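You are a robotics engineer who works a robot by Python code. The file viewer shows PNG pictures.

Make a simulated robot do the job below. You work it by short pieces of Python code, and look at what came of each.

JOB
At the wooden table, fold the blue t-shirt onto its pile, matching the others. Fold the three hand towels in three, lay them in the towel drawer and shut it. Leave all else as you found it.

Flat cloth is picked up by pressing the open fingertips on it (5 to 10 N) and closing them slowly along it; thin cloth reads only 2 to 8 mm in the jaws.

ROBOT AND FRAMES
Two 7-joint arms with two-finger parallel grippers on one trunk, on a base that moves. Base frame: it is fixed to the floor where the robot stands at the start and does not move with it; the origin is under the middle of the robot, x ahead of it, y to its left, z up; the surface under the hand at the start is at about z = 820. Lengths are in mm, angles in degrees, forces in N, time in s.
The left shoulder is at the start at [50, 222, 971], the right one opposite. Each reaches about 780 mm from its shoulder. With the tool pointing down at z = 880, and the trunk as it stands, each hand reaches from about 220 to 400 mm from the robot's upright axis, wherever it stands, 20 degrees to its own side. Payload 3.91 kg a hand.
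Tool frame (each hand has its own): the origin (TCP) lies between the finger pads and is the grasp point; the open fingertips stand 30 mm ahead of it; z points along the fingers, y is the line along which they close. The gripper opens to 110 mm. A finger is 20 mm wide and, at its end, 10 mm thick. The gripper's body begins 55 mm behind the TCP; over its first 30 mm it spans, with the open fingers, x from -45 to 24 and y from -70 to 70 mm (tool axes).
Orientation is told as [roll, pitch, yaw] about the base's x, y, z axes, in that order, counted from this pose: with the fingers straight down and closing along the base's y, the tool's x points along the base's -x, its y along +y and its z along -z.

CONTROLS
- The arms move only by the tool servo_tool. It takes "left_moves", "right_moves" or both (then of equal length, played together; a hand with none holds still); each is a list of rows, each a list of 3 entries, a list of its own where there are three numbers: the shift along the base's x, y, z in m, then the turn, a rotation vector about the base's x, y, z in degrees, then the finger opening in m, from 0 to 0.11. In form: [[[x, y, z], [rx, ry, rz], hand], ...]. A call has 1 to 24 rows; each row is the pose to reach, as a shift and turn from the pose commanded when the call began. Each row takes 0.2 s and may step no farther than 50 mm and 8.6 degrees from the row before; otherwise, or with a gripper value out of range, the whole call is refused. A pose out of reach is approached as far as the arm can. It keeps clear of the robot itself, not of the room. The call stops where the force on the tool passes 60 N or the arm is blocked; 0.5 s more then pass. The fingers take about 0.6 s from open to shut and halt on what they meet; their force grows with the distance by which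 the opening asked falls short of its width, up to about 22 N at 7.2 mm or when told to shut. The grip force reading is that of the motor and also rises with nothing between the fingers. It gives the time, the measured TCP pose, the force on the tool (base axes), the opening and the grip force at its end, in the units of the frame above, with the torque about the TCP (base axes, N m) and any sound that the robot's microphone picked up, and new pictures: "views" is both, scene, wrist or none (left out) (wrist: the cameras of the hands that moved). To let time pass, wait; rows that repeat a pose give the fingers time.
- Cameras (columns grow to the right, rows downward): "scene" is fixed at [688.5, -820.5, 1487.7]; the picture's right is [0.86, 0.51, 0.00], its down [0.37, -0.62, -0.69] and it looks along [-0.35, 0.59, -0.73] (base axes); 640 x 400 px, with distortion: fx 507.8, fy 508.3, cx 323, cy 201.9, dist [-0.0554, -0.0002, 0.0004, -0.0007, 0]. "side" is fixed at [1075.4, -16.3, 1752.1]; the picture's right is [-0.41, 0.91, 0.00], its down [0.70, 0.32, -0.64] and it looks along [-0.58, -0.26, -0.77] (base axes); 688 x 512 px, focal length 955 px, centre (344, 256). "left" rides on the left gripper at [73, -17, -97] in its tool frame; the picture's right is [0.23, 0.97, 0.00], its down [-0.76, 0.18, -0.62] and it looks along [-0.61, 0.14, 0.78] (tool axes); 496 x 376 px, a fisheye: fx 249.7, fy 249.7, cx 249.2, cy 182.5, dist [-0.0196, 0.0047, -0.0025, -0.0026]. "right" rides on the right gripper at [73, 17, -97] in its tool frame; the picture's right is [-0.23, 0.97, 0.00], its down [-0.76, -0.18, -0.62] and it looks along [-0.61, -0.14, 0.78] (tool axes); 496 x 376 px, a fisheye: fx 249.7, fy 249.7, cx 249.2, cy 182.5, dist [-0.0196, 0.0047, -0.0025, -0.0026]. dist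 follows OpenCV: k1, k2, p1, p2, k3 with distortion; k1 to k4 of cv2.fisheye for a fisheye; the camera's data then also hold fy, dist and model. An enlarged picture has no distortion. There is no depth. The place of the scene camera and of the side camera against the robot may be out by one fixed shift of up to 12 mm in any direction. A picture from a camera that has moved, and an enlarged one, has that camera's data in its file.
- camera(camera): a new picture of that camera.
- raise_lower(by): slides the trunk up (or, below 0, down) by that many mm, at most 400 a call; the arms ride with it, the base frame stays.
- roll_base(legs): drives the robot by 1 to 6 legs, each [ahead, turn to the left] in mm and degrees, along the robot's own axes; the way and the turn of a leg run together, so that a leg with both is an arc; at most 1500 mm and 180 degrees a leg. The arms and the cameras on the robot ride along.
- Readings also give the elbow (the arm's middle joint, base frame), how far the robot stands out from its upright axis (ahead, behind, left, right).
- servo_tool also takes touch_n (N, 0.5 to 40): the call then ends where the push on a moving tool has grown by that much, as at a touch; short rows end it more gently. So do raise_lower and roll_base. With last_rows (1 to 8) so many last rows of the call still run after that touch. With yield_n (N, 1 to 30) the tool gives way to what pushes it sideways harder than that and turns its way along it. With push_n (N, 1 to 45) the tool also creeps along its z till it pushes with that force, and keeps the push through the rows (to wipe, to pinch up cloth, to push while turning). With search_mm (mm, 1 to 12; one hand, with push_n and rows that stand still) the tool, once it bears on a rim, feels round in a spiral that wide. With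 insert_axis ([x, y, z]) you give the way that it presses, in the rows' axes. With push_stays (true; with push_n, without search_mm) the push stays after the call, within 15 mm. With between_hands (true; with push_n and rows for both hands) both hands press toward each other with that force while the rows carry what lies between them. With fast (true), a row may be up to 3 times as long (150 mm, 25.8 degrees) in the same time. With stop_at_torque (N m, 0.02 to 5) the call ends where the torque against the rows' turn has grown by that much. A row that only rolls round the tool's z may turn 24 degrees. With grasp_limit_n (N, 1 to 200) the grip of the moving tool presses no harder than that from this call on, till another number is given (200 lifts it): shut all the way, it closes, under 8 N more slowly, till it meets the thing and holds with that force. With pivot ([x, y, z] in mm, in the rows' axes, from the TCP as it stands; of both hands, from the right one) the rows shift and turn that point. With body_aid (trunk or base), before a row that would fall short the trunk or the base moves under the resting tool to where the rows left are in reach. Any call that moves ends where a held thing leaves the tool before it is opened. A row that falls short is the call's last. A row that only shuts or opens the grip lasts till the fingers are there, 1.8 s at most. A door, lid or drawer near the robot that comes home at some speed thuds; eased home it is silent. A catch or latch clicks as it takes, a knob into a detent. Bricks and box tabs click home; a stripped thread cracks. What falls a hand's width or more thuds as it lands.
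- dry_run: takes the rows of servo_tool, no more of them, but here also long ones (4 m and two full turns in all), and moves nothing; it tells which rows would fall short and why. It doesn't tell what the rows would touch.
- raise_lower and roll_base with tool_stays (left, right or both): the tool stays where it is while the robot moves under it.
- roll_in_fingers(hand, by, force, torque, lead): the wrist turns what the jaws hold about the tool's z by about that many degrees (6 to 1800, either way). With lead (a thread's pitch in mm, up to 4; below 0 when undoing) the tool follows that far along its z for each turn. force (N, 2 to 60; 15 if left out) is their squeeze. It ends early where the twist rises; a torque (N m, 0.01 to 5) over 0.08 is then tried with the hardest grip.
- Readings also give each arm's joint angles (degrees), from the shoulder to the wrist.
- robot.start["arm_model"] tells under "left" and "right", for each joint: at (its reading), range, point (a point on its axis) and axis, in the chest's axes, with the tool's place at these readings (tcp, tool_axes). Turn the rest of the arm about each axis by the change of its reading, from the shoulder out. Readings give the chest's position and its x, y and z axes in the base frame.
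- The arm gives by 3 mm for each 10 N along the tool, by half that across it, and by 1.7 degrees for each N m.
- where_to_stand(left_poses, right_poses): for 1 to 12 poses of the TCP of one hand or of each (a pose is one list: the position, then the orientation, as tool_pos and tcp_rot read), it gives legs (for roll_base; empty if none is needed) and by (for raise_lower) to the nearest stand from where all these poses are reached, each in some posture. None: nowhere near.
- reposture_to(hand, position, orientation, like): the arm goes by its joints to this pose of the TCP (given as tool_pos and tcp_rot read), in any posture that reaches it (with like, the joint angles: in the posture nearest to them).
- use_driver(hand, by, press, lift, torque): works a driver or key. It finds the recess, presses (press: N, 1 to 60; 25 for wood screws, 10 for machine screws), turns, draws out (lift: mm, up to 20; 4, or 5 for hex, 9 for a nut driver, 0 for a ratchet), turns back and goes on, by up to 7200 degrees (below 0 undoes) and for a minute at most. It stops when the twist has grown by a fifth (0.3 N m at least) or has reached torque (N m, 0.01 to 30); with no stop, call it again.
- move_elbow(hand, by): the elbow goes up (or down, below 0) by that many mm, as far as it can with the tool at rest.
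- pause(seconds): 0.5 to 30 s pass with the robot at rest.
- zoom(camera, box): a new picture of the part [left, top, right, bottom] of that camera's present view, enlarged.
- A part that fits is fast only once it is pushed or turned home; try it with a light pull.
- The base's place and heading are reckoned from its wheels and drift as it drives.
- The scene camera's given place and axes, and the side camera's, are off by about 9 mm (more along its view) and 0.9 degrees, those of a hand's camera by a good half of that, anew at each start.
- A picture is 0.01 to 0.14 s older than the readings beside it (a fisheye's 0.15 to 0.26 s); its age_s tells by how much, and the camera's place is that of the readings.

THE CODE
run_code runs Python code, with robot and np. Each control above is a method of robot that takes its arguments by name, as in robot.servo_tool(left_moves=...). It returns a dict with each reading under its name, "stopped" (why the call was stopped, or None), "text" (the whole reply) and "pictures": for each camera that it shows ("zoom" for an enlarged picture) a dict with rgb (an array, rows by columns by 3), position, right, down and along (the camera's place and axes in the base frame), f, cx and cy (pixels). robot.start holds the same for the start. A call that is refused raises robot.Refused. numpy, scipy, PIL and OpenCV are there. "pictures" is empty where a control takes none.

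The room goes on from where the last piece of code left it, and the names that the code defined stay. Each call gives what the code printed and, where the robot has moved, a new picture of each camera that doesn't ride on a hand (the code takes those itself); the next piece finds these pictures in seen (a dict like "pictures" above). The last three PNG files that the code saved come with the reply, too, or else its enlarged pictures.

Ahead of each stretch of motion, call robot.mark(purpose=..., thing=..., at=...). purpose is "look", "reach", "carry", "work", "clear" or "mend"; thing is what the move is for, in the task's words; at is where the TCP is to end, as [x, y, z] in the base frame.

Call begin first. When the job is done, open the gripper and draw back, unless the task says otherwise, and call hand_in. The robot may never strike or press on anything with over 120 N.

Request:
begin()

```text
The code runs in /workdir/runs/start0.
t: 0.0
left_tool_pos: [429.9, -52.3, 980.5]
left_tcp_rot: [0.1, 0.0, 0.1]
left_wrist_force: [0.0, 0.0, 0.0]
left_moment: [0.0, 0.0, 0.0]
left_opening: 110.0
left_grip_force: 0.1
left_joint angles: [121.1, 0.3, -95.3, 67.4, 120.7, -97.4, 67.8]
left_elbow: [306.0, 204.0, 1124.0]
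right_tool_pos: [348.2, -384.9, 995.6]
right_tcp_rot: [-0.1, 0.0, 0.1]
right_wrist_force: [0.0, 0.0, 0.0]
right_moment: [0.0, 0.0, 0.0]
right_opening: 110.0
right_grip_force: 0.2
right_joint angles: [-3.4, 121.6, 21.4, 101.5, 124.6, -98.4, 21.1]
right_elbow: [78.0, -472.0, 1132.0]
trunk travel left (down, up): [-213.0, 269.0]
robot x, y, heading: [1.1, -0.6, 0.2]
stands out: [480.0, 290.0, 290.0, 540.0]
chest position: [-0.0, -0.0, 971.4]
chest axes: [[1.0, 0.0, 0.0], [0.0, 1.0, 0.0], [0.0, 0.0, 1.0]]
at 0 s; pictures: scene, side
```

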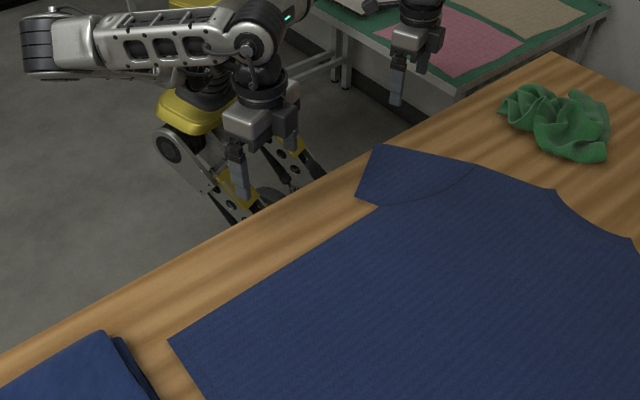

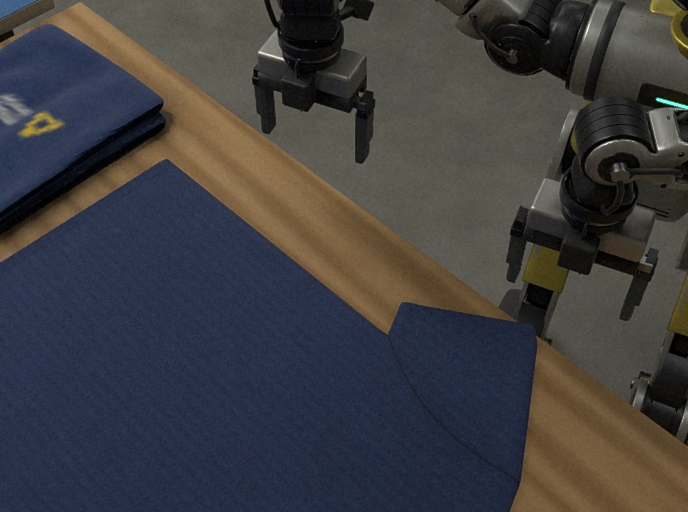

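```python
from PIL import Image
import cv2, os
print(robot.start.keys())
for k,v in robot.start.items():
    if k not in('pictures','text'): print(k,v)
L=robot.camera(camera='left'); R=robot.camera(camera='right')
print(L['text'])
for n,r in (('left',L),('right',R)):
    p=r['pictures'][n]
    print({k:v for k,v in p.items() if k!='rgb'})
    Image.fromarray(p['rgb']).resize((992,752),Image.LANCZOS).save(n+'.png')
for n,p in robot.start['pictures'].items():
    print(n,{k:v for k,v in p.items() if k!='rgb'})
```

```text
dict_keys(['stopped', 'text', 't', 'left_tool_pos', 'left_tcp_rot', 'left_wrist_force', 'left_moment', 'left_opening', 'left_grip_force', 'left_joint angles', 'left_elbow', 'right_tool_pos', 'right_tcp_rot', 'right_wrist_force', 'right_moment', 'right_opening', 'right_grip_force', 'right_joint angles', 'right_elbow', 'trunk travel left (down, up)', 'robot x, y, heading', 'stands out', 'chest position', 'chest axes', 'pictures', 'arm_model'])
stopped None
t 0.0
left_tool_pos [429.9, -52.3, 980.5]
left_tcp_rot [0.1, 0.0, 0.1]
left_wrist_force [0.0, 0.0, 0.0]
left_moment [0.0, 0.0, 0.0]
left_opening 110.0
left_grip_force 0.1
left_joint angles [121.1, 0.3, -95.3, 67.4, 120.7, -97.4, 67.8]
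left_elbow [306.0, 204.0, 1124.0]
right_tool_pos [348.2, -384.9, 995.6]
right_tcp_rot [-0.1, 0.0, 0.1]
right_wrist_force [0.0, 0.0, 0.0]
right_moment [0.0, 0.0, 0.0]
right_opening 110.0
right_grip_force 0.2
right_joint angles [-3.4, 121.6, 21.4, 101.5, 124.6, -98.4, 21.1]
right_elbow [78.0, -472.0, 1132.0]
trunk travel left (down, up) [-213.0, 269.0]
robot x, y, heading [1.1, -0.6, 0.2]
stands out [480.0, 290.0, 290.0, 540.0]
chest position [-0.0, -0.0, 971.4]
chest axes [[1.0, 0.0, 0.0], [0.0, 1.0, 0.0], [0.0, 0.0, 1.0]]
arm_model {'left': {'at': [121.11, 0.32, -95.32, 67.44, 120.68, -97.38, 67.78], 'range': [[-66.0, 170.0], [-23.0, 147.0], [-147.0, 147.0], [2.0, 144.0], [-164.0, 164.0], [-115.0, 115.0], [-172.0, 172.0]], 'point': [[50.0, 157.8, 0.0], [50.0, 222.2, 0.0], [126.4, 222.7, 46.1], [305.9, 204.0, 152.2], [356.0, 127.2, 174.1], [429.9, -52.5, 199.1], [429.9, -52.4, 144.1]], 'axis': [[0.0, -1.0, 0.0], [-0.5167, 0.0, 0.8562], [-0.8562, -0.0056, -0.5166], [0.514, 0.0927, -0.8528], [-0.3772, 0.9173, -0.1276], [-0.9249, -0.3803, -0.0004], [0.0, -0.001, 1.0]], 'slides': [False, False, False, False, False, False, False], 'tcp': [429.9, -52.3, 9.1], 'tool_axes': [[-1.0, -0.0024, 0.0], [-0.0024, 1.0, 0.001], [0.0, 0.001, -1.0]]}, 'right': {'at': [-3.37, 121.6, 21.44, 101.53, 124.65, -98.41, 21.1], 'range': [[-66.0, 170.0], [-23.0, 147.0], [-147.0, 147.0], [2.0, 144.0], [-164.0, 164.0], [-115.0, 115.0], [-172.0, 172.0]], 'point': [[50.0, -157.8, 0.0], [50.0, -222.2, 0.0], [52.8, -298.3, 46.7], [78.1, -471.9, 160.8], [167.5, -454.8, 185.5], [348.1, -384.7, 214.2], [348.1, -384.8, 159.2]], 'axis': [[0.0, -1.0, 0.0], [-0.9983, 0.0, 0.0588], [0.0308, -0.8517, 0.5231], [-0.3183, 0.4877, 0.8129], [0.9222, 0.358, 0.1463], [0.3616, -0.9323, 0.0016], [0.0006, -0.0015, -1.0]], 'slides':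 [False, False, False, False, False, False, False], 'tcp': [348.2, -385.0, 24.2], 'tool_axes': [[-1.0, -0.0017, -0.0006], [-0.0017, 1.0, -0.0015], [0.0006, -0.0015, -1.0]]}}
taken
{'position': array([ 357.1,  -70.1, 1078.5]), 'right': array([-0.2298,  0.9732,  0.0015]), 'down': array([0.7613, 0.1788, 0.6233]), 'along': array([ 0.6064,  0.1444, -0.7819]), 'f': 249.7, 'cx': 249.2, 'cy': 182.5, 'fy': 249.7, 'dist': array([-0.0196,  0.0047, -0.0025, -0.0026]), 'model': 'fisheye', 'age_s': 0.242}
{'position': array([ 274.4, -368.2, 1093.2]), 'right': array([ 0.2252,  0.9743, -0.001 ]), 'down': array([ 0.7618, -0.1755,  0.6237]), 'along': array([ 0.6075, -0.1412, -0.7817]), 'f': 249.7, 'cx': 249.2, 'cy': 182.5, 'fy': 249.7, 'dist': array([-0.0196,  0.0047, -0.0025, -0.0026]), 'model': 'fisheye', 'age_s': 0.248}
scene {'position': array([ 688.5, -820.5, 1487.7]), 'right': array([0.8592, 0.5116, 0.    ]), 'down': array([ 0.3712, -0.6233, -0.6883]), 'along': array([-0.3521,  0.5914, -0.7255]), 'f': 507.8, 'cx': 323.0, 'cy': 201.9, 'fy': 508.3, 'dist': array([-0.0554, -0.0002,  0.0004, -0.0007,  0.    ]), 'model': 'radial', 'age_s': 0.037}
right {'position': array([ 274.4, -368.2, 1093.2]), 'right': array([ 0.2252,  0.9743, -0.001 ]), 'down': array([ 0.7618, -0.1755,  0.6237]), 'along': array([ 0.6075, -0.1412, -0.7817]), 'f': 249.7, 'cx': 249.2, 'cy': 182.5, 'fy': 249.7, 'dist': array([-0.0196,  0.0047, -0.0025, -0.0026]), 'model': 'fisheye', 'age_s': 0.248}
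left {'position': array([ 357.1,  -70.1, 1078.5]), 'right': array([-0.2298,  0.9732,  0.0015]), 'down': array([0.7613, 0.1788, 0.6233]), 'along': array([ 0.6064,  0.1444, -0.7819]), 'f': 249.7, 'cx': 249.2, 'cy': 182.5, 'fy': 249.7, 'dist': array([-0.0196,  0.0047, -0.0025, -0.0026]), 'model': 'fisheye', 'age_s': 0.242}
side {'position': array([1075.4,  -16.3, 1752.1]), 'right': array([-0.4136,  0.9104,  0.    ]), 'down': array([ 0.7008,  0.3184, -0.6384]), 'along': array([-0.5812, -0.2641, -0.7697]), 'f': 955.4, 'cx': 344.0, 'cy': 256.0, 'age_s': 0.036}
at 0 s; pictures: left.png, right.png
```

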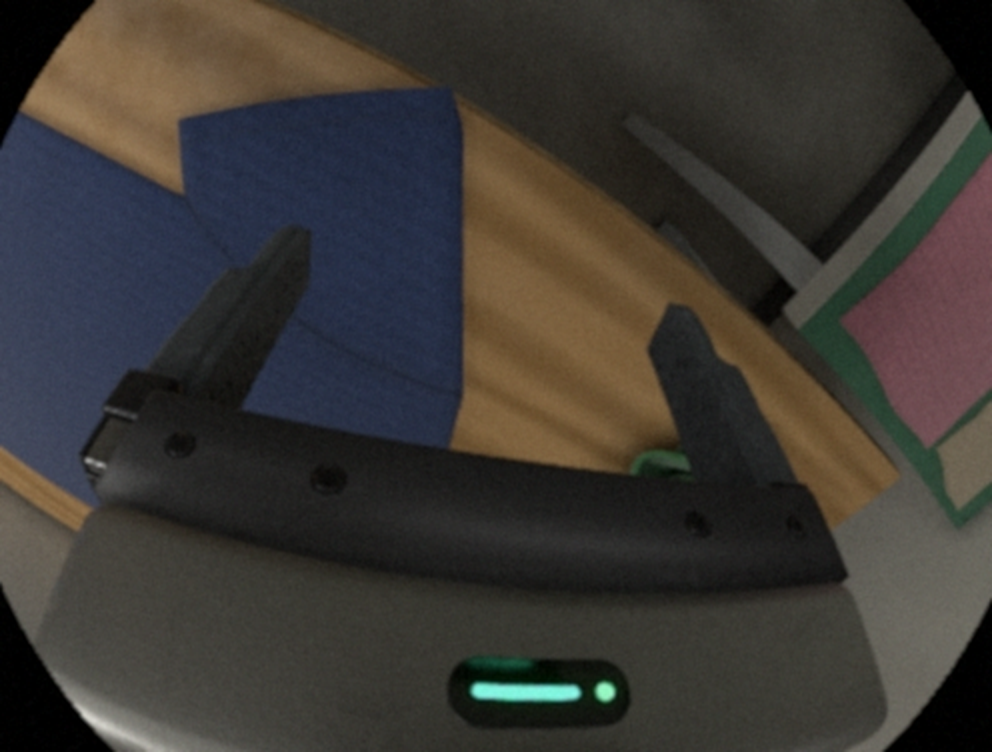

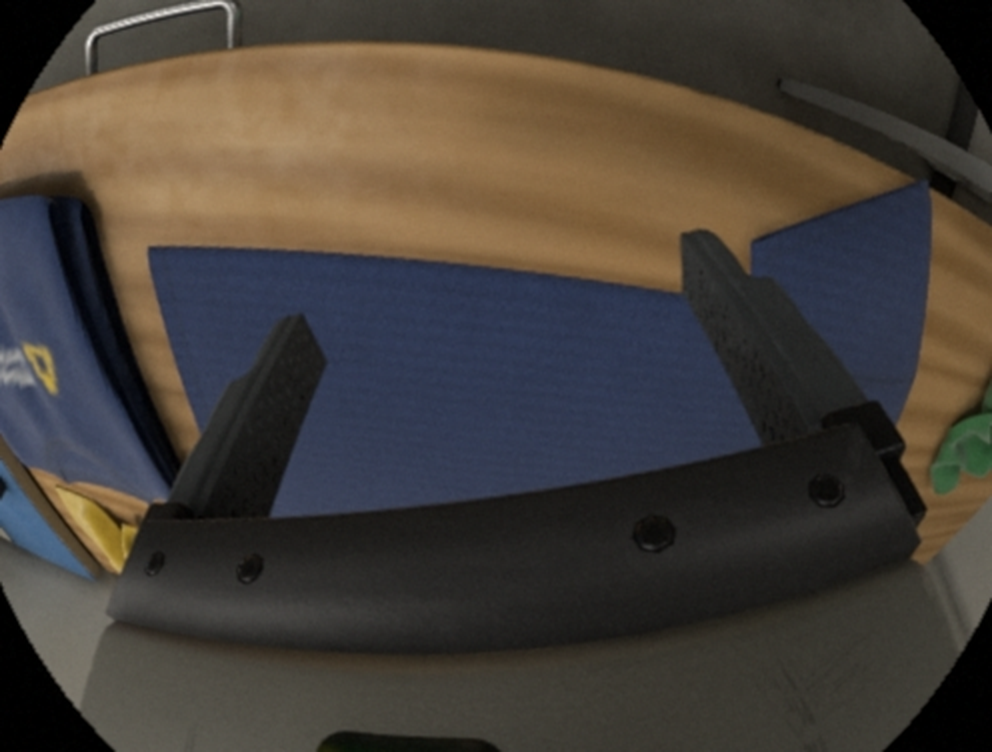

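```python
lib = r'''
import numpy as np, cv2
from PIL import Image, ImageDraw
from scipy.spatial.transform import Rotation as Rot
def project(p, P):
    P=np.asarray(P,float); d=P-np.asarray(p['position'])
    x=d@np.asarray(p['right']); y=d@np.asarray(p['down']); z=d@np.asarray(p['along'])
    fx=p['f']; fy=p.get('fy',fx); m=p.get('model')
    if m=='fisheye':
        r=np.hypot(x,y); th=np.arctan2(r,z); k=p['dist']
        td=th*(1+k[0]*th**2+k[1]*th**4+k[2]*th**6+k[3]*th**8)
        s=td/np.maximum(r,1e-9); u=fx*x*s+p['cx']; v=fy*y*s+p['cy']; ok=th<1.25
    else:
        zz=np.maximum(z,1e-6); a=x/zz; b=y/zz; ok=(z>1)
        if m=='radial':
            k1,k2,p1,p2,k3=p['dist']; r2=a*a+b*b; ok=ok&(r2<1.5)
            f=1+k1*r2+k2*r2**2+k3*r2**3
            a,b=a*f+2*p1*a*b+p2*(r2+2*a*a), b*f+p1*(r2+2*b*b)+2*p2*a*b
        u=fx*a+p['cx']; v=fy*b+p['cy']
    return u,v,ok
def ray(p,u,v):
    fx=p['f']; fy=p.get('fy',fx); m=p.get('model')
    a=(u-p['cx'])/fx; b=(v-p['cy'])/fy
    if m=='fisheye':
        td=np.hypot(a,b); th=td; k=p['dist']
        for i in range(30): th=td/(1+k[0]*th**2+k[1]*th**4+k[2]*th**6+k[3]*th**8)
        s=np.sin(th)/max(td,1e-9); c=np.array([a*s,b*s,np.cos(th)])
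    else:
        if m=='radial':
            k1,k2,p1,p2,k3=p['dist']; a0,b0=a,b
            for i in range(30):
                r2=a*a+b*b; f=1+k1*r2+k2*r2**2+k3*r2**3
                a,b=(a0-2*p1*a*b-p2*(r2+2*a*a))/f,(b0-p1*(r2+2*b*b)-2*p2*a*b)/f
        c=np.array([a,b,1.0])
    d=c[0]*np.asarray(p['right'])+c[1]*np.asarray(p['down'])+c[2]*np.asarray(p['along'])
    return d/np.linalg.norm(d)
def unproj(p,u,v,z=820):
    d=ray(p,u,v); o=np.asarray(p['position'],float); return o+d*(z-o[2])/d[2]
def triang(obs):
    A=np.zeros((3,3)); b=np.zeros(3)
    for p,u,v in obs:
        d=ray(p,u,v); M=np.eye(3)-np.outer(d,d); A+=M; b+=M@np.asarray(p['position'],float)
    X=np.linalg.solve(A,b)
    res=[float(np.linalg.norm(np.cross(X-np.asarray(p['position']),ray(p,u,v)))) for p,u,v in obs]
    return X,res
def topdown(p,xr=(200,1200),yr=(-1200,500),z=820,s=0.6,grid=100,gain=1.4):
    # picture: up = +x, left = +y
    xs=np.arange(xr[1],xr[0],-1/s); ys=np.arange(yr[1],yr[0],-1/s)
    X,Y=np.meshgrid(xs,ys,indexing='ij')
    u,v,ok=project(p,np.stack([X,Y,np.full_like(X,z)],-1))
    u=np.where(ok,u,-10); v=np.where(ok,v,-10)
    im=cv2.remap(p['rgb'],u.astype(np.float32),v.astype(np.float32),cv2.INTER_CUBIC)
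    im=np.clip(im.astype(float)*gain,0,255).astype(np.uint8)
    if grid:
        ov=im.copy()
        for x in range(int(np.ceil(xr[0]/grid))*grid,int(xr[1])+1,grid):
            r=int(round((xr[1]-x)*s)); cv2.line(ov,(0,r),(im.shape[1],r),(255,255,255),1)
        for y in range(int(np.ceil(yr[0]/grid))*grid,int(yr[1])+1,grid):
            c=int(round((yr[1]-y)*s)); cv2.line(ov,(c,0),(c,im.shape[0]),(255,255,255),1)
        im=cv2.addWeighted(ov,0.22,im,0.78,0)
        for x in range(int(np.ceil(xr[0]/grid))*grid,int(xr[1])+1,grid):
            r=int(round((xr[1]-x)*s)); cv2.putText(im,str(x),(2,r-2),cv2.FONT_HERSHEY_SIMPLEX,0.38,(255,255,0),1,cv2.LINE_AA)
        for y in range(int(np.ceil(yr[0]/grid))*grid,int(yr[1])+1,grid):
            c=int(round((yr[1]-y)*s)); cv2.putText(im,str(y),(c+2,im.shape[0]-4),cv2.FONT_HERSHEY_SIMPLEX,0.38,(255,255,0),1,cv2.LINE_AA)
    return im
def save(im,name,scale=1,gain=1):
    im=np.clip(im.astype(float)*gain,0,255).astype(np.uint8)
    I=Image.fromarray(im)
    if scale!=1: I=I.resize((int(I.width*scale),int(I.height*scale)),Image.LANCZOS)
    I.save(name)
'''
open('lib.py','w').write(lib); exec(lib)
P0=dict(robot.start['pictures'])
P0['left']=L['pictures']['left']; P0['right']=R['pictures']['right']
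a=topdown(P0['scene'],(200,1200),(-1300,600),s=0.55); b=topdown(P0['side'],(200,1200),(-1300,600),s=0.55)
save(np.vstack([a,b]),'td1.png')
a=topdown(P0['left'],(100,1300),(-1500,800),s=0.45); b=topdown(P0['right'],(100,1300),(-1500,800),s=0.45)
save(np.vstack([a,b]),'td2.png')
```

```text
at 0 s; pictures: td1.png, td2.png
```

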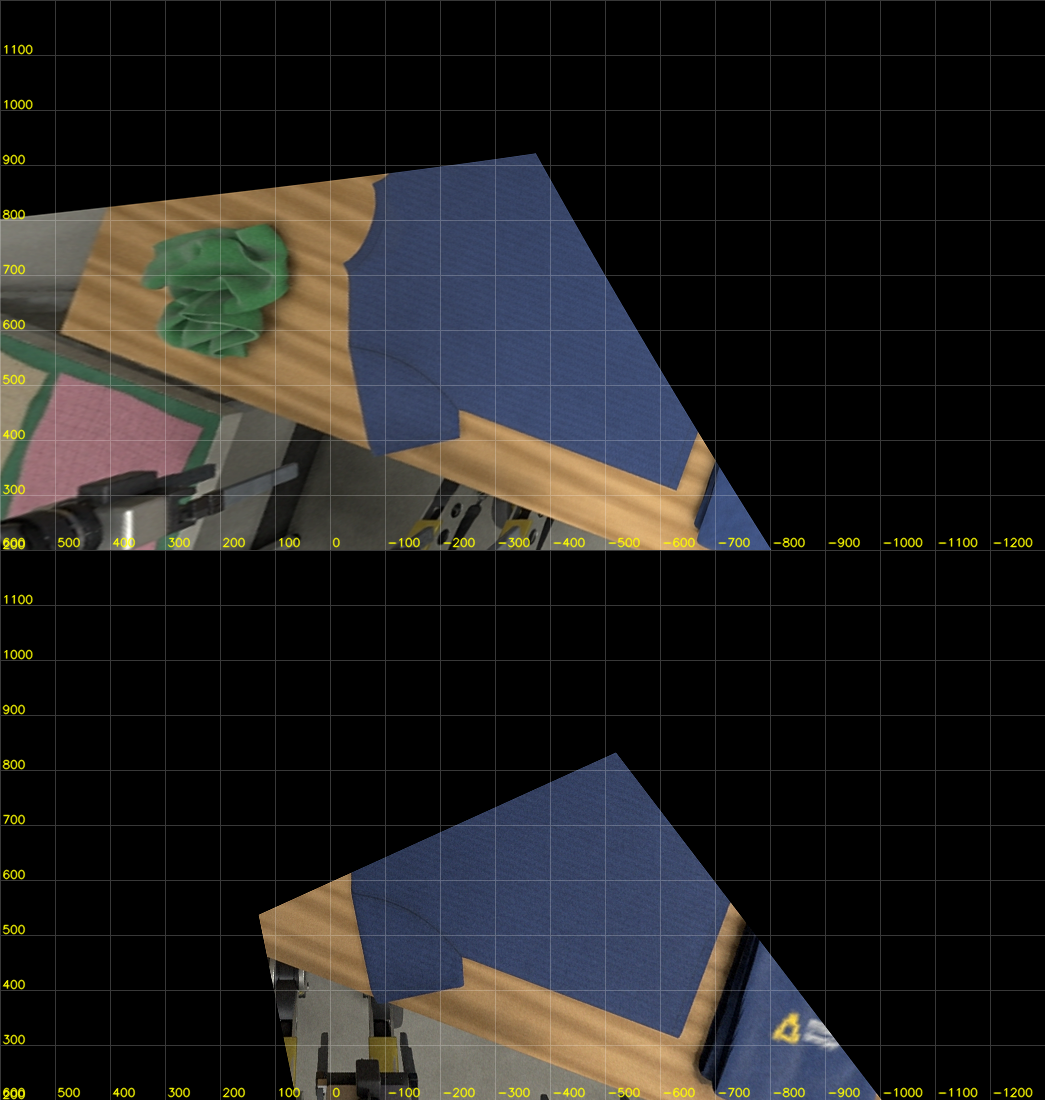

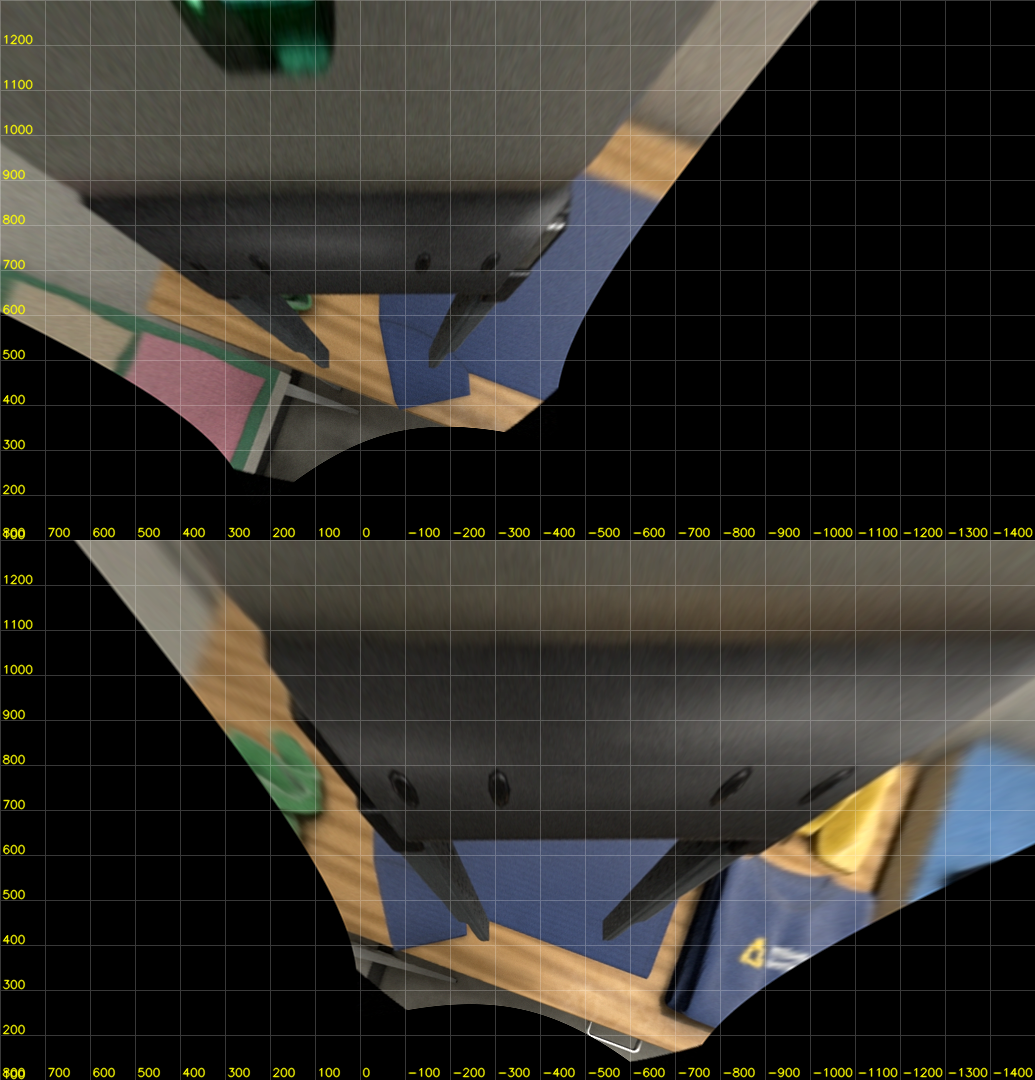

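```python
z1=robot.zoom(camera='scene',box=[470,60,640,180])['pictures']['zoom']
z2=robot.zoom(camera='side',box=[0,0,260,250])['pictures']['zoom']
z3=robot.zoom(camera='scene',box=[100,0,460,260])['pictures']['zoom']
print(z1['rgb'].shape,z2['rgb'].shape,z3['rgb'].shape,{k:v for k,v in z1.items() if k!='rgb'})
save(z1['rgb'],'z1.png',gain=1.5);save(z2['rgb'],'z2.png',gain=1.6);save(z3['rgb'],'z3.png',gain=1.7)
```

```text
(397, 640, 3) (512, 688, 3) (397, 640, 3) {'position': array([ 688.5, -820.5, 1487.7]), 'right': array([0.8592, 0.5116, 0.    ]), 'down': array([ 0.3712, -0.6233, -0.6883]), 'along': array([-0.3521,  0.5914, -0.7255]), 'f': 1624.3, 'cx': -437.6, 'cy': 467.0, 'age_s': 0.037}
at 0 s; pictures: z1.png, z2.png, z3.png
```

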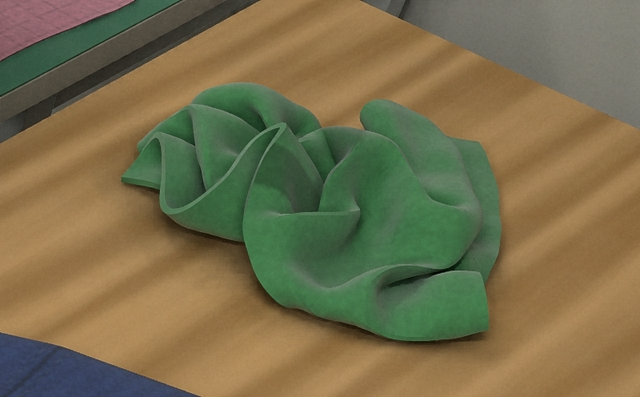

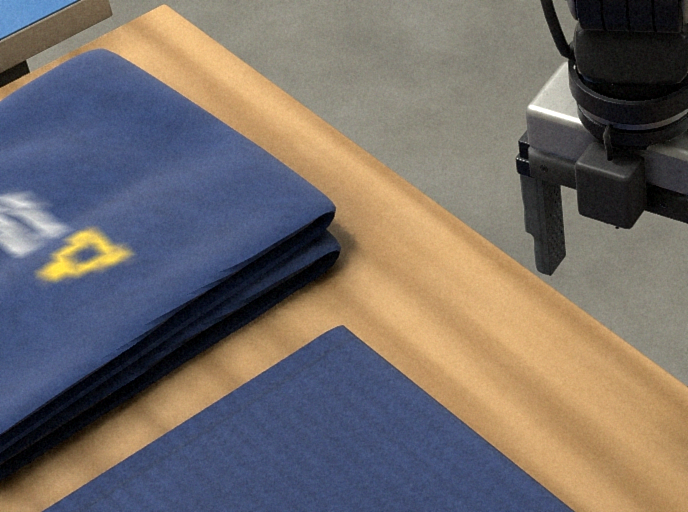

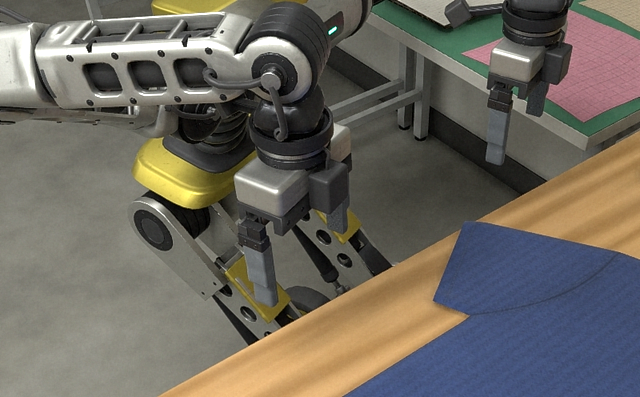

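```python
lib2 = r'''
from scipy.optimize import least_squares
AM=robot.start['arm_model']
def fk(hand,q,full=False):
    m=AM[hand]; R=np.eye(3); t=np.zeros(3); pts=[]
    for i in range(7):
        p=np.array(m['point'][i]); a=np.array(m['axis'][i]); a=a/np.linalg.norm(a)
        pts.append(R@p+t)
        Ri=Rot.from_rotvec(a*np.radians(q[i]-m['at'][i])).as_matrix()
        t=t+R@(p-Ri@p); R=R@Ri
    P=R@np.array(m['tcp'])+t; A=R@np.array(m['tool_axes']).T
    return (P,A,pts) if full else (P,A)
R0=np.diag([-1.,1.,-1.])
def rpy2R(rpy): return Rot.from_euler('xyz',rpy,degrees=True).as_matrix()@R0
def R2rpy(R): return Rot.from_matrix(R@R0).as_euler('xyz',degrees=True)
def ik(hand,P,A,q0,w=0.01,margin=2):
    rg=np.array(AM[hand]['range']); lo=rg[:,0]+margin; hi=rg[:,1]-margin
    q0=np.clip(q0,lo+1e-3,hi-1e-3)
    def f(q):
        p,a=fk(hand,q)
        return np.concatenate([p-P,Rot.from_matrix(a@A.T).as_rotvec()*300,w*(q-q0)])
    s=least_squares(f,q0,bounds=(lo,hi),max_nfev=60)
    return s.x,np.linalg.norm(s.fun[:3]),np.degrees(np.linalg.norm(s.fun[3:6])/300)
'''
open('lib2.py','w').write(lib2); exec(lib2)
for h in('left','right'):
    P,A,pts=fk(h,AM[h]['at'],True); print(h,P,R2rpy(A))
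    pts=np.array(pts); print(np.linalg.norm(pts[3]-pts[1]),np.linalg.norm(pts[5]-pts[3]),np.linalg.norm(P-pts[5]))
    print(np.round(fk(h,[0,0,0,0,0,0,0],True)[2]),fk(h,[0]*7))
# table edge from the scene camera
for (u,v) in [(0,354),(300,188),(551,52)]: print(unproj(P0['scene'],u,v))
for (u,v) in [(80,2),(688,447)]: print(unproj(P0['side'],u,v))
for nm,a,b in [('hem',(168,340),(166,160)),('pit',(379,206),(388,334)),('cuff1',(355,196),(402,303)),('cuff2',(382,143),(535,324))]:
    print(nm,triang([(P0['scene'],*a),(P0['side'],*b)]),unproj(P0['scene'],*a),unproj(P0['side'],*b))
```

```text
left [429.9 -52.3   9.1] [ 5.72955954e-02 -6.87545868e-05  1.37509538e-01]
298.2966476512936 288.73493034269336 190.00010526312875
[[  50.  158.    0.]
 [  50.  222.    0.]
 [  50.  222.  -89.]
 [  70.  222. -298.]
 [  50.  222. -390.]
 [  50.  222. -586.]
 [  50.  222. -641.]] (array([  49.84715952,  222.20118581, -775.67101764]), array([[-1.00000283e+00, -1.67071072e-04, -2.50561619e-04],
       [-1.67056021e-04,  1.00000336e+00, -5.91864242e-05],
       [ 2.52972098e-04, -5.91447341e-05, -1.00000047e+00]]))
right [ 348.2 -385.    24.2] [-0.0859727  -0.03430432  0.0974284 ]
298.322543566523 288.71335265276525 190.00026315771248
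[[  50. -158.    0.]
 [  50. -222.    0.]
 [  50. -222.  -89.]
 [  70. -222. -298.]
 [  50. -222. -390.]
 [  50. -222. -586.]
 [  50. -222. -641.]] (array([  50.09449836, -222.17566159, -775.67640033]), array([[-1.00000162e+00, -1.30863770e-05,  4.49166998e-05],
       [-1.21884906e-05,  1.00000257e+00, -4.57611985e-05],
       [-4.74661531e-05, -4.47418455e-05, -1.00000130e+00]]))
[ 118.72236837 -774.08735818  820.        ]
[ 309.45428288 -267.50555369  820.        ]
[597.46152246 482.48460566 820.        ]
[  60.57543875 -948.92450951  820.        ]
[462.51649306 115.98583226 820.        ]
hem (array([ 316.2714748 , -629.87247373,  822.91895156]), [1.9665790138323425, 1.9665790138323744]) [ 312.42800601 -628.30627341  820.        ] [ 316.35352368 -631.54497928  820.        ]
pit (array([ 459.47562411, -237.74641333,  823.46603589]), [1.9853994645832729, 1.9853994645831043]) [ 456.26763907 -233.36725826  820.        ] [ 459.49633175 -238.80304606  820.        ]
cuff1 (array([ 411.60132647, -239.56621957,  825.47473796]), [1.9752318532915587, 1.975231853291608]) [ 407.23453065 -233.4046226   820.        ] [ 410.06195051 -241.05481507  820.        ]
cuff2 (array([385.90152355, -83.79424151, 832.24052815]), [2.7615491464035102, 2.7615491464033926]) [383.2202078  -72.41851395 820.        ] [373.29124466 -84.26240567 820.        ]
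at 0 s; pictures: none, as the robot has not moved
```

```python
st=robot.start
def dry(hand,tgt,rv=[0,0,0]):
    d=(np.array(tgt)-np.array(st[hand+'_tool_pos']))/1000
    r=robot.dry_run(**{hand+'_moves':[[list(d),rv,0.11]]})
    return r
for tgt,rv in [([500,-222,880],[0,0,0]),([580,-222,880],[0,0,0]),([620,-222,850],[0,0,0]),([700,-222,850],[0,-30,0]),([740,-222,850],[0,-40,0])]:
    r=dry('right',tgt,rv); print(tgt,rv,r['text']); 
print(r.keys())
r=robot.where_to_stand(right_poses=[[[620,-222,850],[0,0,0]]] if False else [[620,-222,850,0,0,0]])
print(r)
```

```text
[500, -222, 880] [0, 0, 0] every row is in reach
[580, -222, 880] [0, 0, 0] right hand would fall short: row 1 (row 1: joint 1, 2 at its end (1 is at the shoulder); short by 40.0 mm and 0.0 degrees; another posture of the arm reaches the last pose; with body_aid the robot looks for a place from which the rows are in reach)
[620, -222, 850] [0, 0, 0] right hand would fall short: row 1 (row 1: joint 1, 2 at its end (1 is at the shoulder); short by 80.0 mm and 0.0 degrees; another posture of the arm reaches the last pose; with body_aid the robot looks for a place from which the rows are in reach)
[700, -222, 850] [0, -30, 0] right hand would fall short: row 1 (row 1: joint 1, 2 at its end (1 is at the shoulder); short by 79.0 mm and 5.0 degrees; another posture of the arm reaches the last pose; with body_aid the robot looks for a place from which the rows are in reach)
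[740, -222, 850] [0, -40, 0] right hand would fall short: row 1 (row 1: joint 1, 2 at its end (1 is at the shoulder); short by 98.0 mm and 8.0 degrees; another posture of the arm reaches the last pose; with body_aid the robot looks for a place from which the rows are in reach)
dict_keys(['stopped', 'text', 'right hand would fall short', 'pictures'])
{'stopped': None, 'text': 'legs: [[150.0, 0.0]]\nby: 0.0', 'legs': [[150.0, 0.0]], 'by': 0.0, 'pictures': {}}
at 0 s; pictures: scene, side
```

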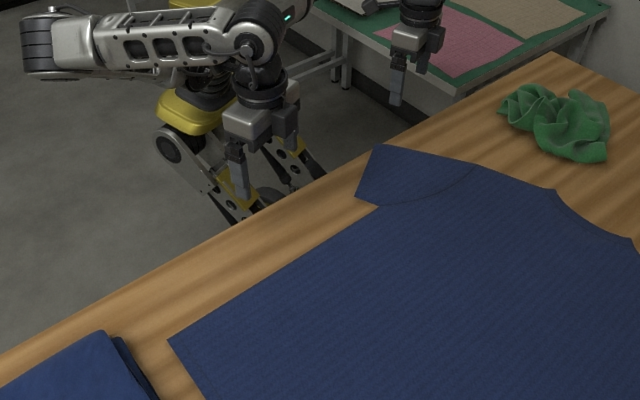

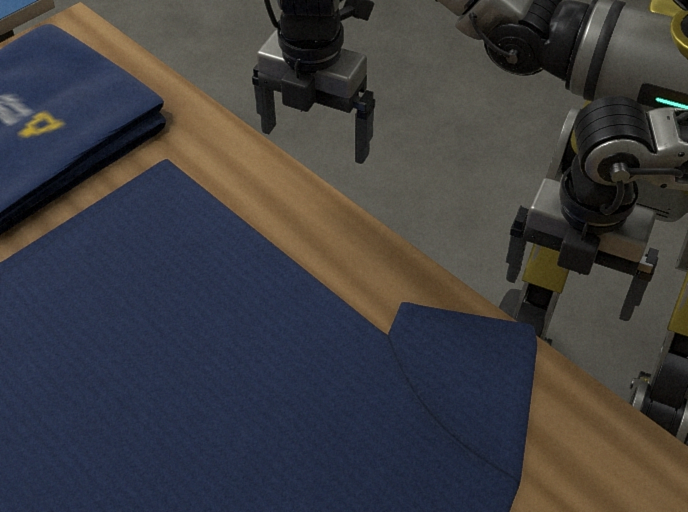

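```python
z1=robot.zoom(camera='side',box=[440,180,688,460])['pictures']['zoom']
z2=robot.zoom(camera='right',box=[0,0,160,110])['pictures']['zoom']
z3=robot.zoom(camera='scene',box=[130,60,370,240])['pictures']['zoom']
save(z1['rgb'],'z1.png',gain=1.6);save(z2['rgb'],'z2.png',gain=1.6);save(z3['rgb'],'z3.png',gain=2)
TH=np.radians(-20.8); EU=np.array([np.cos(TH),np.sin(TH),0]); EV=np.array([-np.sin(TH),np.cos(TH),0]); EZ=np.array([0,0,1.])
def T(P): P=np.asarray(P,float); return np.array([P@EU,P@EV,P[2]])
def B(u,v,z): return u*EU+v*EV+z*EZ
np.set_printoptions(precision=1,suppress=True,linewidth=150)
X,r=triang([(P0['scene'],459,88),(P0['left'],401,165)]); print('green table corner',X,T(X),r)
X,r=triang([(P0['scene'],453,77),(P0['left'],421,160)]); print('pink corner',X,T(X),r)
X,r=triang([(P0['scene'],551,52),(P0['left'],449,240)]); print('table corner',X,T(X),r)
```

```text
green table corner [461.  151.1 851.9] [377.3 305.  851.9] [0.6275349777147216, 0.6275349777146931]
pink corner [439.6 163.7 866.1] [352.8 309.1 866.1] [0.6314868590439473, 0.6314868590438824]
table corner [600.3 442.1 839.5] [404.2 626.5 839.5] [1.031309984325869, 1.0313099843258053]
at 0 s; pictures: z1.png, z2.png, z3.png
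```

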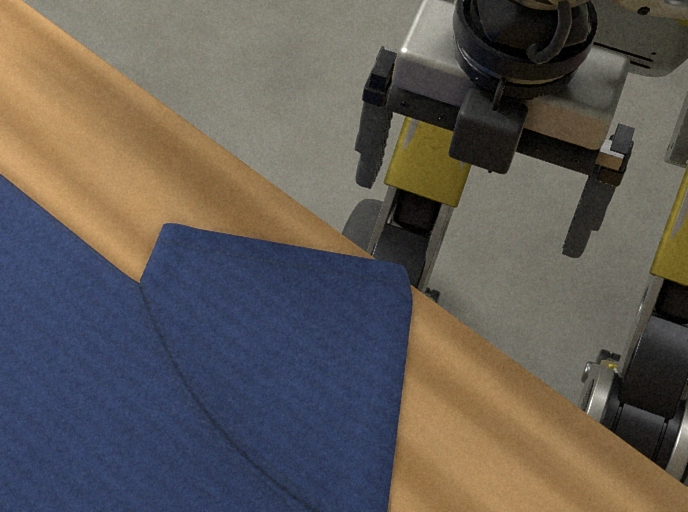

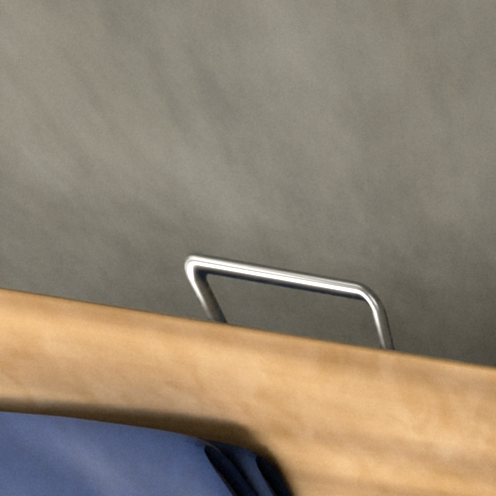

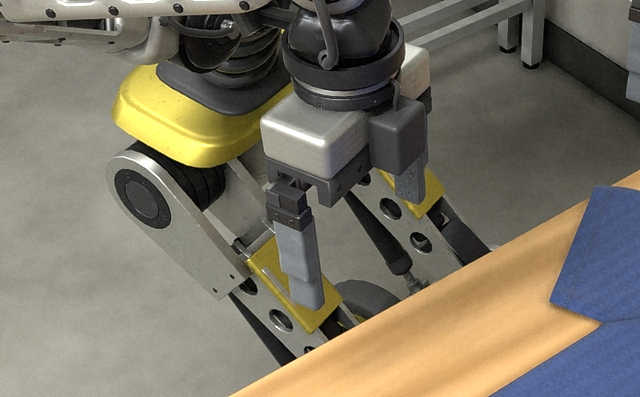

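```python
for nm,a,b in [('Rplate outer low',(387,184),(310,333)),('Rplate inner low',(455,205),(341,303)),('Lplate inner low',(652,272),(418,217))]:
    print(nm,triang([(z1,*a),(z3,*b)]))
def onplane(p,u,v,n,c):
    d=ray(p,u,v); o=np.asarray(p['position'],float); return o+d*(c-o@n)/(d@n)
for y in (100,120,140): print('knee L',onplane(z1,650,440,np.array([0,1,0.]),y))
print('hip R',onplane(z3,142,197,np.array([0,1,0.]),-150), 'pelvis front',onplane(z3,200,160,np.array([0,1,0.]),-130))
for z in (760,720,650,500): print(z,T(unproj(z2,188,260,z)),T(unproj(z2,368,292,z)),T(unproj(z2,222,320,z)))
print(T(z2['position']))
print([T(unproj(z2,*q,820)) for q in [(0,292),(496,368)]])
```

```text
Rplate outer low (array([  51.4, -151.4,  500.1]), [2.6823481526555017, 2.682348152655643])
Rplate inner low (array([ 50.3, -88.4, 498.1]), [0.5519502733016663, 0.5519502733016979])
Lplate inner low (array([ 50.2,  90. , 501.5]), [3.1113167185347392, 3.1113167185348987])
knee L [368.3 100.  716. ]
knee L [246.7 120.  537.8]
knee L [125.1 140.  359.6]
hip R [-188.7 -150.   611.6] pelvis front [ -95.3 -130.   692.9]
760 [ 364.7 -571.2  760. ] [ 364. -433.  760.] [ 399.8 -567.9  760. ]
720 [ 362.  -610.1  720. ] [ 361.2 -455.4  720. ] [ 401.3 -606.5  720. ]
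650 [ 357.3 -678.3  650. ] [ 356.3 -494.5  650. ] [ 403.9 -673.9  650. ]
500 [ 347.2 -824.3  500. ] [ 345.8 -578.3  500. ] [ 409.5 -818.5  500. ]
[ 387.3 -246.8 1093.2]
[array([ 402.9, -654.1,  820. ]), array([ 398.5, -313.4,  820. ])]
at 0 s; pictures: none, as the robot has not moved
```

```python
lib3 = r'''
from scipy.interpolate import CubicSpline, PchipInterpolator
from scipy.spatial.transform import Slerp, RotationSpline
RT=Rot.from_euler('z',TH).as_matrix()
S=dict(robot.start)
def upd(r):
    for k,v in r.items():
        if k not in('pictures','text'): S[k]=v
    return r
def ori(yaw=0,pitch=0,roll=0,spin=0):
    # table frame: heading yaw, then pitch (neg = fingers lean forward), roll, then spin about the tool's own z
    return RT@Rot.from_euler('ZYX',[yaw,pitch,roll],degrees=True).as_matrix()@R0@Rot.from_euler('z',spin,degrees=True).as_matrix()
def cur(h): return np.array(S[h+'_tool_pos'],float), rpy2R(S[h+'_tcp_rot'])
def tip(h):
    p,R=cur(h); return T(p+30*R[:,2])
def ypr(R): return Rot.from_matrix(RT.T@R@R0).as_euler('ZYX',degrees=True)
def status(r=None):
    if r is not None and r.get('stopped'): print('STOPPED:',r['stopped'])
    if r is not None:
        for k in r:
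            if 'short' in k or 'sound' in k or 'heard' in k: print(k,r[k])
    for h in('left','right'):
        print(h,'tip',tip(h),'ypr',ypr(cur(h)[1]),'F',T(S[h+'_wrist_force']),'open',S[h+'_opening'],'gf',S[h+'_grip_force'],'q',np.array(S[h+'_joint angles']).round().astype(int),'elb',T(S[h+'_elbow']))
    b=S['robot x, y, heading']; print('t',S['t'],'base uv',T([b[0],b[1],0])[:2],'head',round(b[2]-np.degrees(TH),1),'chest',T(S['chest position']))
def mkrows(wp,step=40,rstep=7,n=None,ease=True,start=None):
    # wp: {hand:[(tip uvz, R or None, opening mm or None),...]}; all hands have the same count. Returns absolute poses per row
    data={}; K=len(next(iter(wp.values())))
    for h,w in wp.items():
        p,R=cur(h) if start is None or h not in start else start[h]
        Ps=[p+30*R[:,2]]; Rs=[R]; Gs=[GC[h]]
        for (q,r,g) in w:
            Ps.append(Ps[-1] if q is None else B(*q)); Rs.append(Rs[-1] if r is None else r); Gs.append(Gs[-1] if g is None else g)
        data[h]=(np.array(Ps),Rot.from_matrix(np.array(Rs)),np.array(Gs,float))
    seg=np.zeros(K)
    for h,(Ps,Rs,Gs) in data.items():
        for i in range(K):
            seg[i]=max(seg[i],np.linalg.norm(Ps[i+1]-Ps[i])/step,np.degrees((Rs[i+1]*Rs[i].inv()).magnitude())/rstep,abs(Gs[i+1]-Gs[i])/40,0.3)
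    t=np.concatenate([[0],np.cumsum(seg)])
    N=n or max(1,int(np.ceil(t[-1]+(1 if ease else 0))))
    while True:
        if ease and N>=4:
            w=np.ones(N); w[0]=0.55; w[-1]=0.45; s=np.cumsum(w)/w.sum()*t[-1]
        else: s=np.arange(1,N+1)/N*t[-1]
        s=np.minimum(s,t[-1]); out={}; ok=True
        for h,(Ps,Rs,Gs) in data.items():
            Pt=np.array([T(p) for p in Ps])
            P=PchipInterpolator(t,Pt,axis=0)(s)@RT.T; Rr=Slerp(t,Rs)(s).as_matrix(); G=np.interp(s,t,Gs)
            tcp=P-30*Rr[:,:,2]; out[h]=(tcp,Rr,G)
            allp=np.vstack([Ps[0]-30*Rs[0].as_matrix()[:,2],tcp]); allr=Rot.from_matrix(np.concatenate([Rs[0].as_matrix()[None],Rr]))
            if np.linalg.norm(np.diff(allp,axis=0),axis=1).max()>48 or np.degrees((allr[1:]*allr[:-1].inv()).magnitude()).max()>8.3: ok=False
        if ok: return out
        N+=1
def rel(out,i0,i1):
    kw={}
    for h,(tcp,Rr,G) in out.items():
        p,R=cur(h)
        kw[h+'_moves']=[[[float(x) for x in (tcp[i]-p)/1000],[float(x) for x in Rot.from_matrix(Rr[i]@R.T).as_rotvec(degrees=True)],float(np.clip(G[i],0,110))/1000] for i in range(i0,i1)]
    return kw
def dryrun(out):
    N=len(next(iter(out.values()))[0]); idx=np.unique(np.round(np.linspace(0,N-1,min(N,24))).astype(int))
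    sub={h:(a[idx],b[idx],c[idx]) for h,(a,b,c) in out.items()}
    return robot.dry_run(**rel(sub,0,len(idx)))['text']
def play(out,**kw):
    N=len(next(iter(out.values()))[0]); k=int(np.ceil(N/24)); cuts=np.round(np.linspace(0,N,k+1)).astype(int)
    for i0,i1 in zip(cuts[:-1],cuts[1:]):
        r=upd(robot.servo_tool(**rel(out,i0,i1),**kw))
        for h in out: GC[h]=float(out[h][2][i1-1])
        if r.get('stopped'): break
    return r
def go(left=None,right=None,step=40,rstep=7,n=None,check=True,dry=False,ease=True,**kw):
    wp={h:w for h,w in(('left',left),('right',right)) if w}
    out=mkrows(wp,step,rstep,n,ease)
    if check or dry:
        tx=dryrun(out)
        if dry: print(len(next(iter(out.values()))[0]),'rows:',tx); return out
        if 'every row is in reach' not in tx: raise RuntimeError(tx)
    return play(out,**kw)
def cam(c): return robot.camera(camera=c)['pictures'][c]
def mark(purpose,thing,uvz): robot.mark(purpose=purpose,thing=thing,at=[float(x) for x in B(*uvz)])
def tdT(p,ur=(300,1200),vr=(-1000,700),z=820,s=0.6,grid=100,gain=1.4):
    q=dict(p); q['position']=T(p['position'])
    for k in('right','down','along'): q[k]=T(p[k])
    return topdown(q,ur,vr,z,s,grid,gain)
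def uT(p,u,v,z=820): return T(unproj(p,u,v,z))
'''
open('lib3.py','w').write(lib3); GC={'left':110.,'right':110.}; exec(lib3)
mark('reach','blue t-shirt',(430,-370,1145))
r=upd(robot.raise_lower(by=150)); status(r); print(r['text'])
r=upd(robot.roll_base(legs=[[75,-21.0]])); status(r); print(r['text'])
```

```text
left tip [ 420.5  104.  1100. ] ypr [21.   0.   0.1] F [-1.2 -0.6 -0.1] open 110.0 gf 0.0 q [121   0 -95  68 121 -97  68] elb [ 213.6  299.4 1274. ]
right tip [ 462.2 -236.3 1115. ] ypr [20.9  0.  -0.1] F [ 0.3 -0.7  1.2] open 110.0 gf 0.0 q [ -3 121  22 102 124 -98  21] elb [ 240.9 -414.5 1282. ]
t 2.4 base uv [ 1.2 -0.2] head 21.0 chest [   0.1    0.  1122.1]
t: 2.4
left_tool_pos: [430.0, -52.1, 1130.0]
left_tcp_rot: [0.1, 0.0, 0.2]
left_wrist_force: [-1.3, -0.1, -0.1]
left_moment: [0.0, -0.31, -0.06]
left_opening: 110.0
left_grip_force: 0.0
left_joint angles: [121.0, 0.4, -95.4, 67.6, 120.6, -97.3, 67.9]
left_elbow: [306.0, 204.0, 1274.0]
right_tool_pos: [348.2, -385.0, 1145.0]
right_tcp_rot: [-0.1, 0.0, 0.1]
right_wrist_force: [0.0, -0.8, 1.2]
right_moment: [0.09, -0.09, -0.06]
right_opening: 110.0
right_grip_force: 0.0
right_joint angles: [-3.4, 121.4, 21.5, 101.7, 124.5, -98.4, 21.2]
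right_elbow: [78.0, -473.0, 1282.0]
trunk travel left (down, up): [-363.0, 119.0]
robot x, y, heading: [1.1, -0.6, 0.2]
stands out: [480.0, 290.0, 290.0, 540.0]
chest position: [0.1, -0.0, 1122.1]
chest axes: [[1.0, 0.0, -0.0001], [0.0, 1.0, 0.0], [0.0001, 0.0, 1.0]]
left tip [ 501.4  -38.9 1100.8] ypr [0.1 0.  0.1] F [-0.4 -1.1  0.1] open 110.0 gf 0.1 q [121   0 -95  68 121 -97  68] elb [ 377.5  217.2 1274. ]
right tip [ 419.5 -371.5 1115.5] ypr [ 0.1  0.  -0.1] F [-1.2 -0.2  0. ] open 110.0 gf 0.0 q [ -3 121  22 102 124 -98  21] elb [ 149.7 -458.8 1282. ]
t 4.3 base uv [73.2 13.8] head -0.2 chest [  71.6   13.5 1122.1]
t: 4.3
left_tool_pos: [454.9, -214.5, 1130.8]
left_tcp_rot: [0.1, 0.0, -20.7]
left_wrist_force: [-0.8, -0.9, 0.1]
left_moment: [0.09, -0.21, -0.03]
left_opening: 110.0
left_grip_force: 0.1
left_joint angles: [121.1, 0.3, -95.3, 67.5, 120.6, -97.3, 67.8]
left_elbow: [430.0, 69.0, 1274.0]
right_tool_pos: [260.3, -496.2, 1145.5]
right_tcp_rot: [-0.1, 0.0, -20.7]
right_wrist_force: [-1.2, 0.2, 0.0]
right_moment: [-0.06, -0.19, 0.01]
right_opening: 110.0
right_grip_force: 0.0
right_joint angles: [-3.4, 121.4, 21.5, 101.7, 124.5, -98.4, 21.2]
right_elbow: [-23.0, -482.0, 1282.0]
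trunk travel left (down, up): [-364.0, 118.0]
robot x, y, heading: [73.3, -13.1, -21.0]
stands out: [480.0, 290.0, 290.0, 540.0]
chest position: [71.7, -12.8, 1122.1]
chest axes: [[0.9348, -0.3553, 0.0], [0.3553, 0.9348, 0.0], [0.0, 0.0, 1.0]]
at 4 s; pictures: scene, side
```

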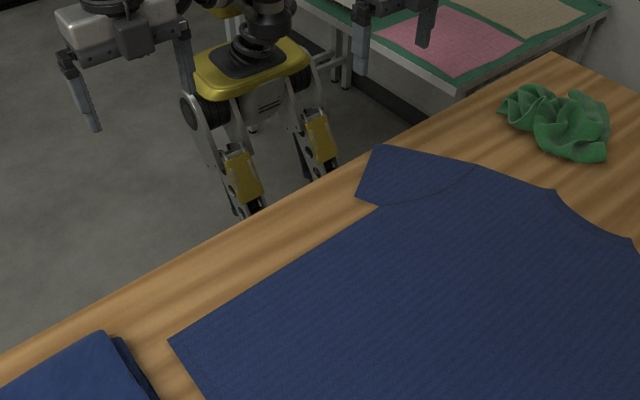

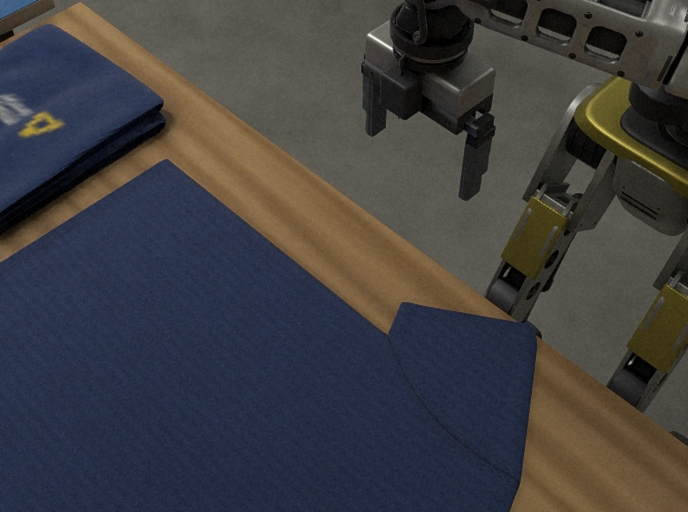

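```python
pl=cam('left'); pr=cam('right'); P1={'left':pl,'right':pr,**seen}
save(np.hstack([pl['rgb'],pr['rgb']]),'a.png',1.5,1.4)
save(np.vstack([tdT(pl,(200,1100),(-1100,750)),tdT(pr,(200,1100),(-1100,750))]),'b.png')
```

```text
at 4 s; pictures: a.png, b.png
```

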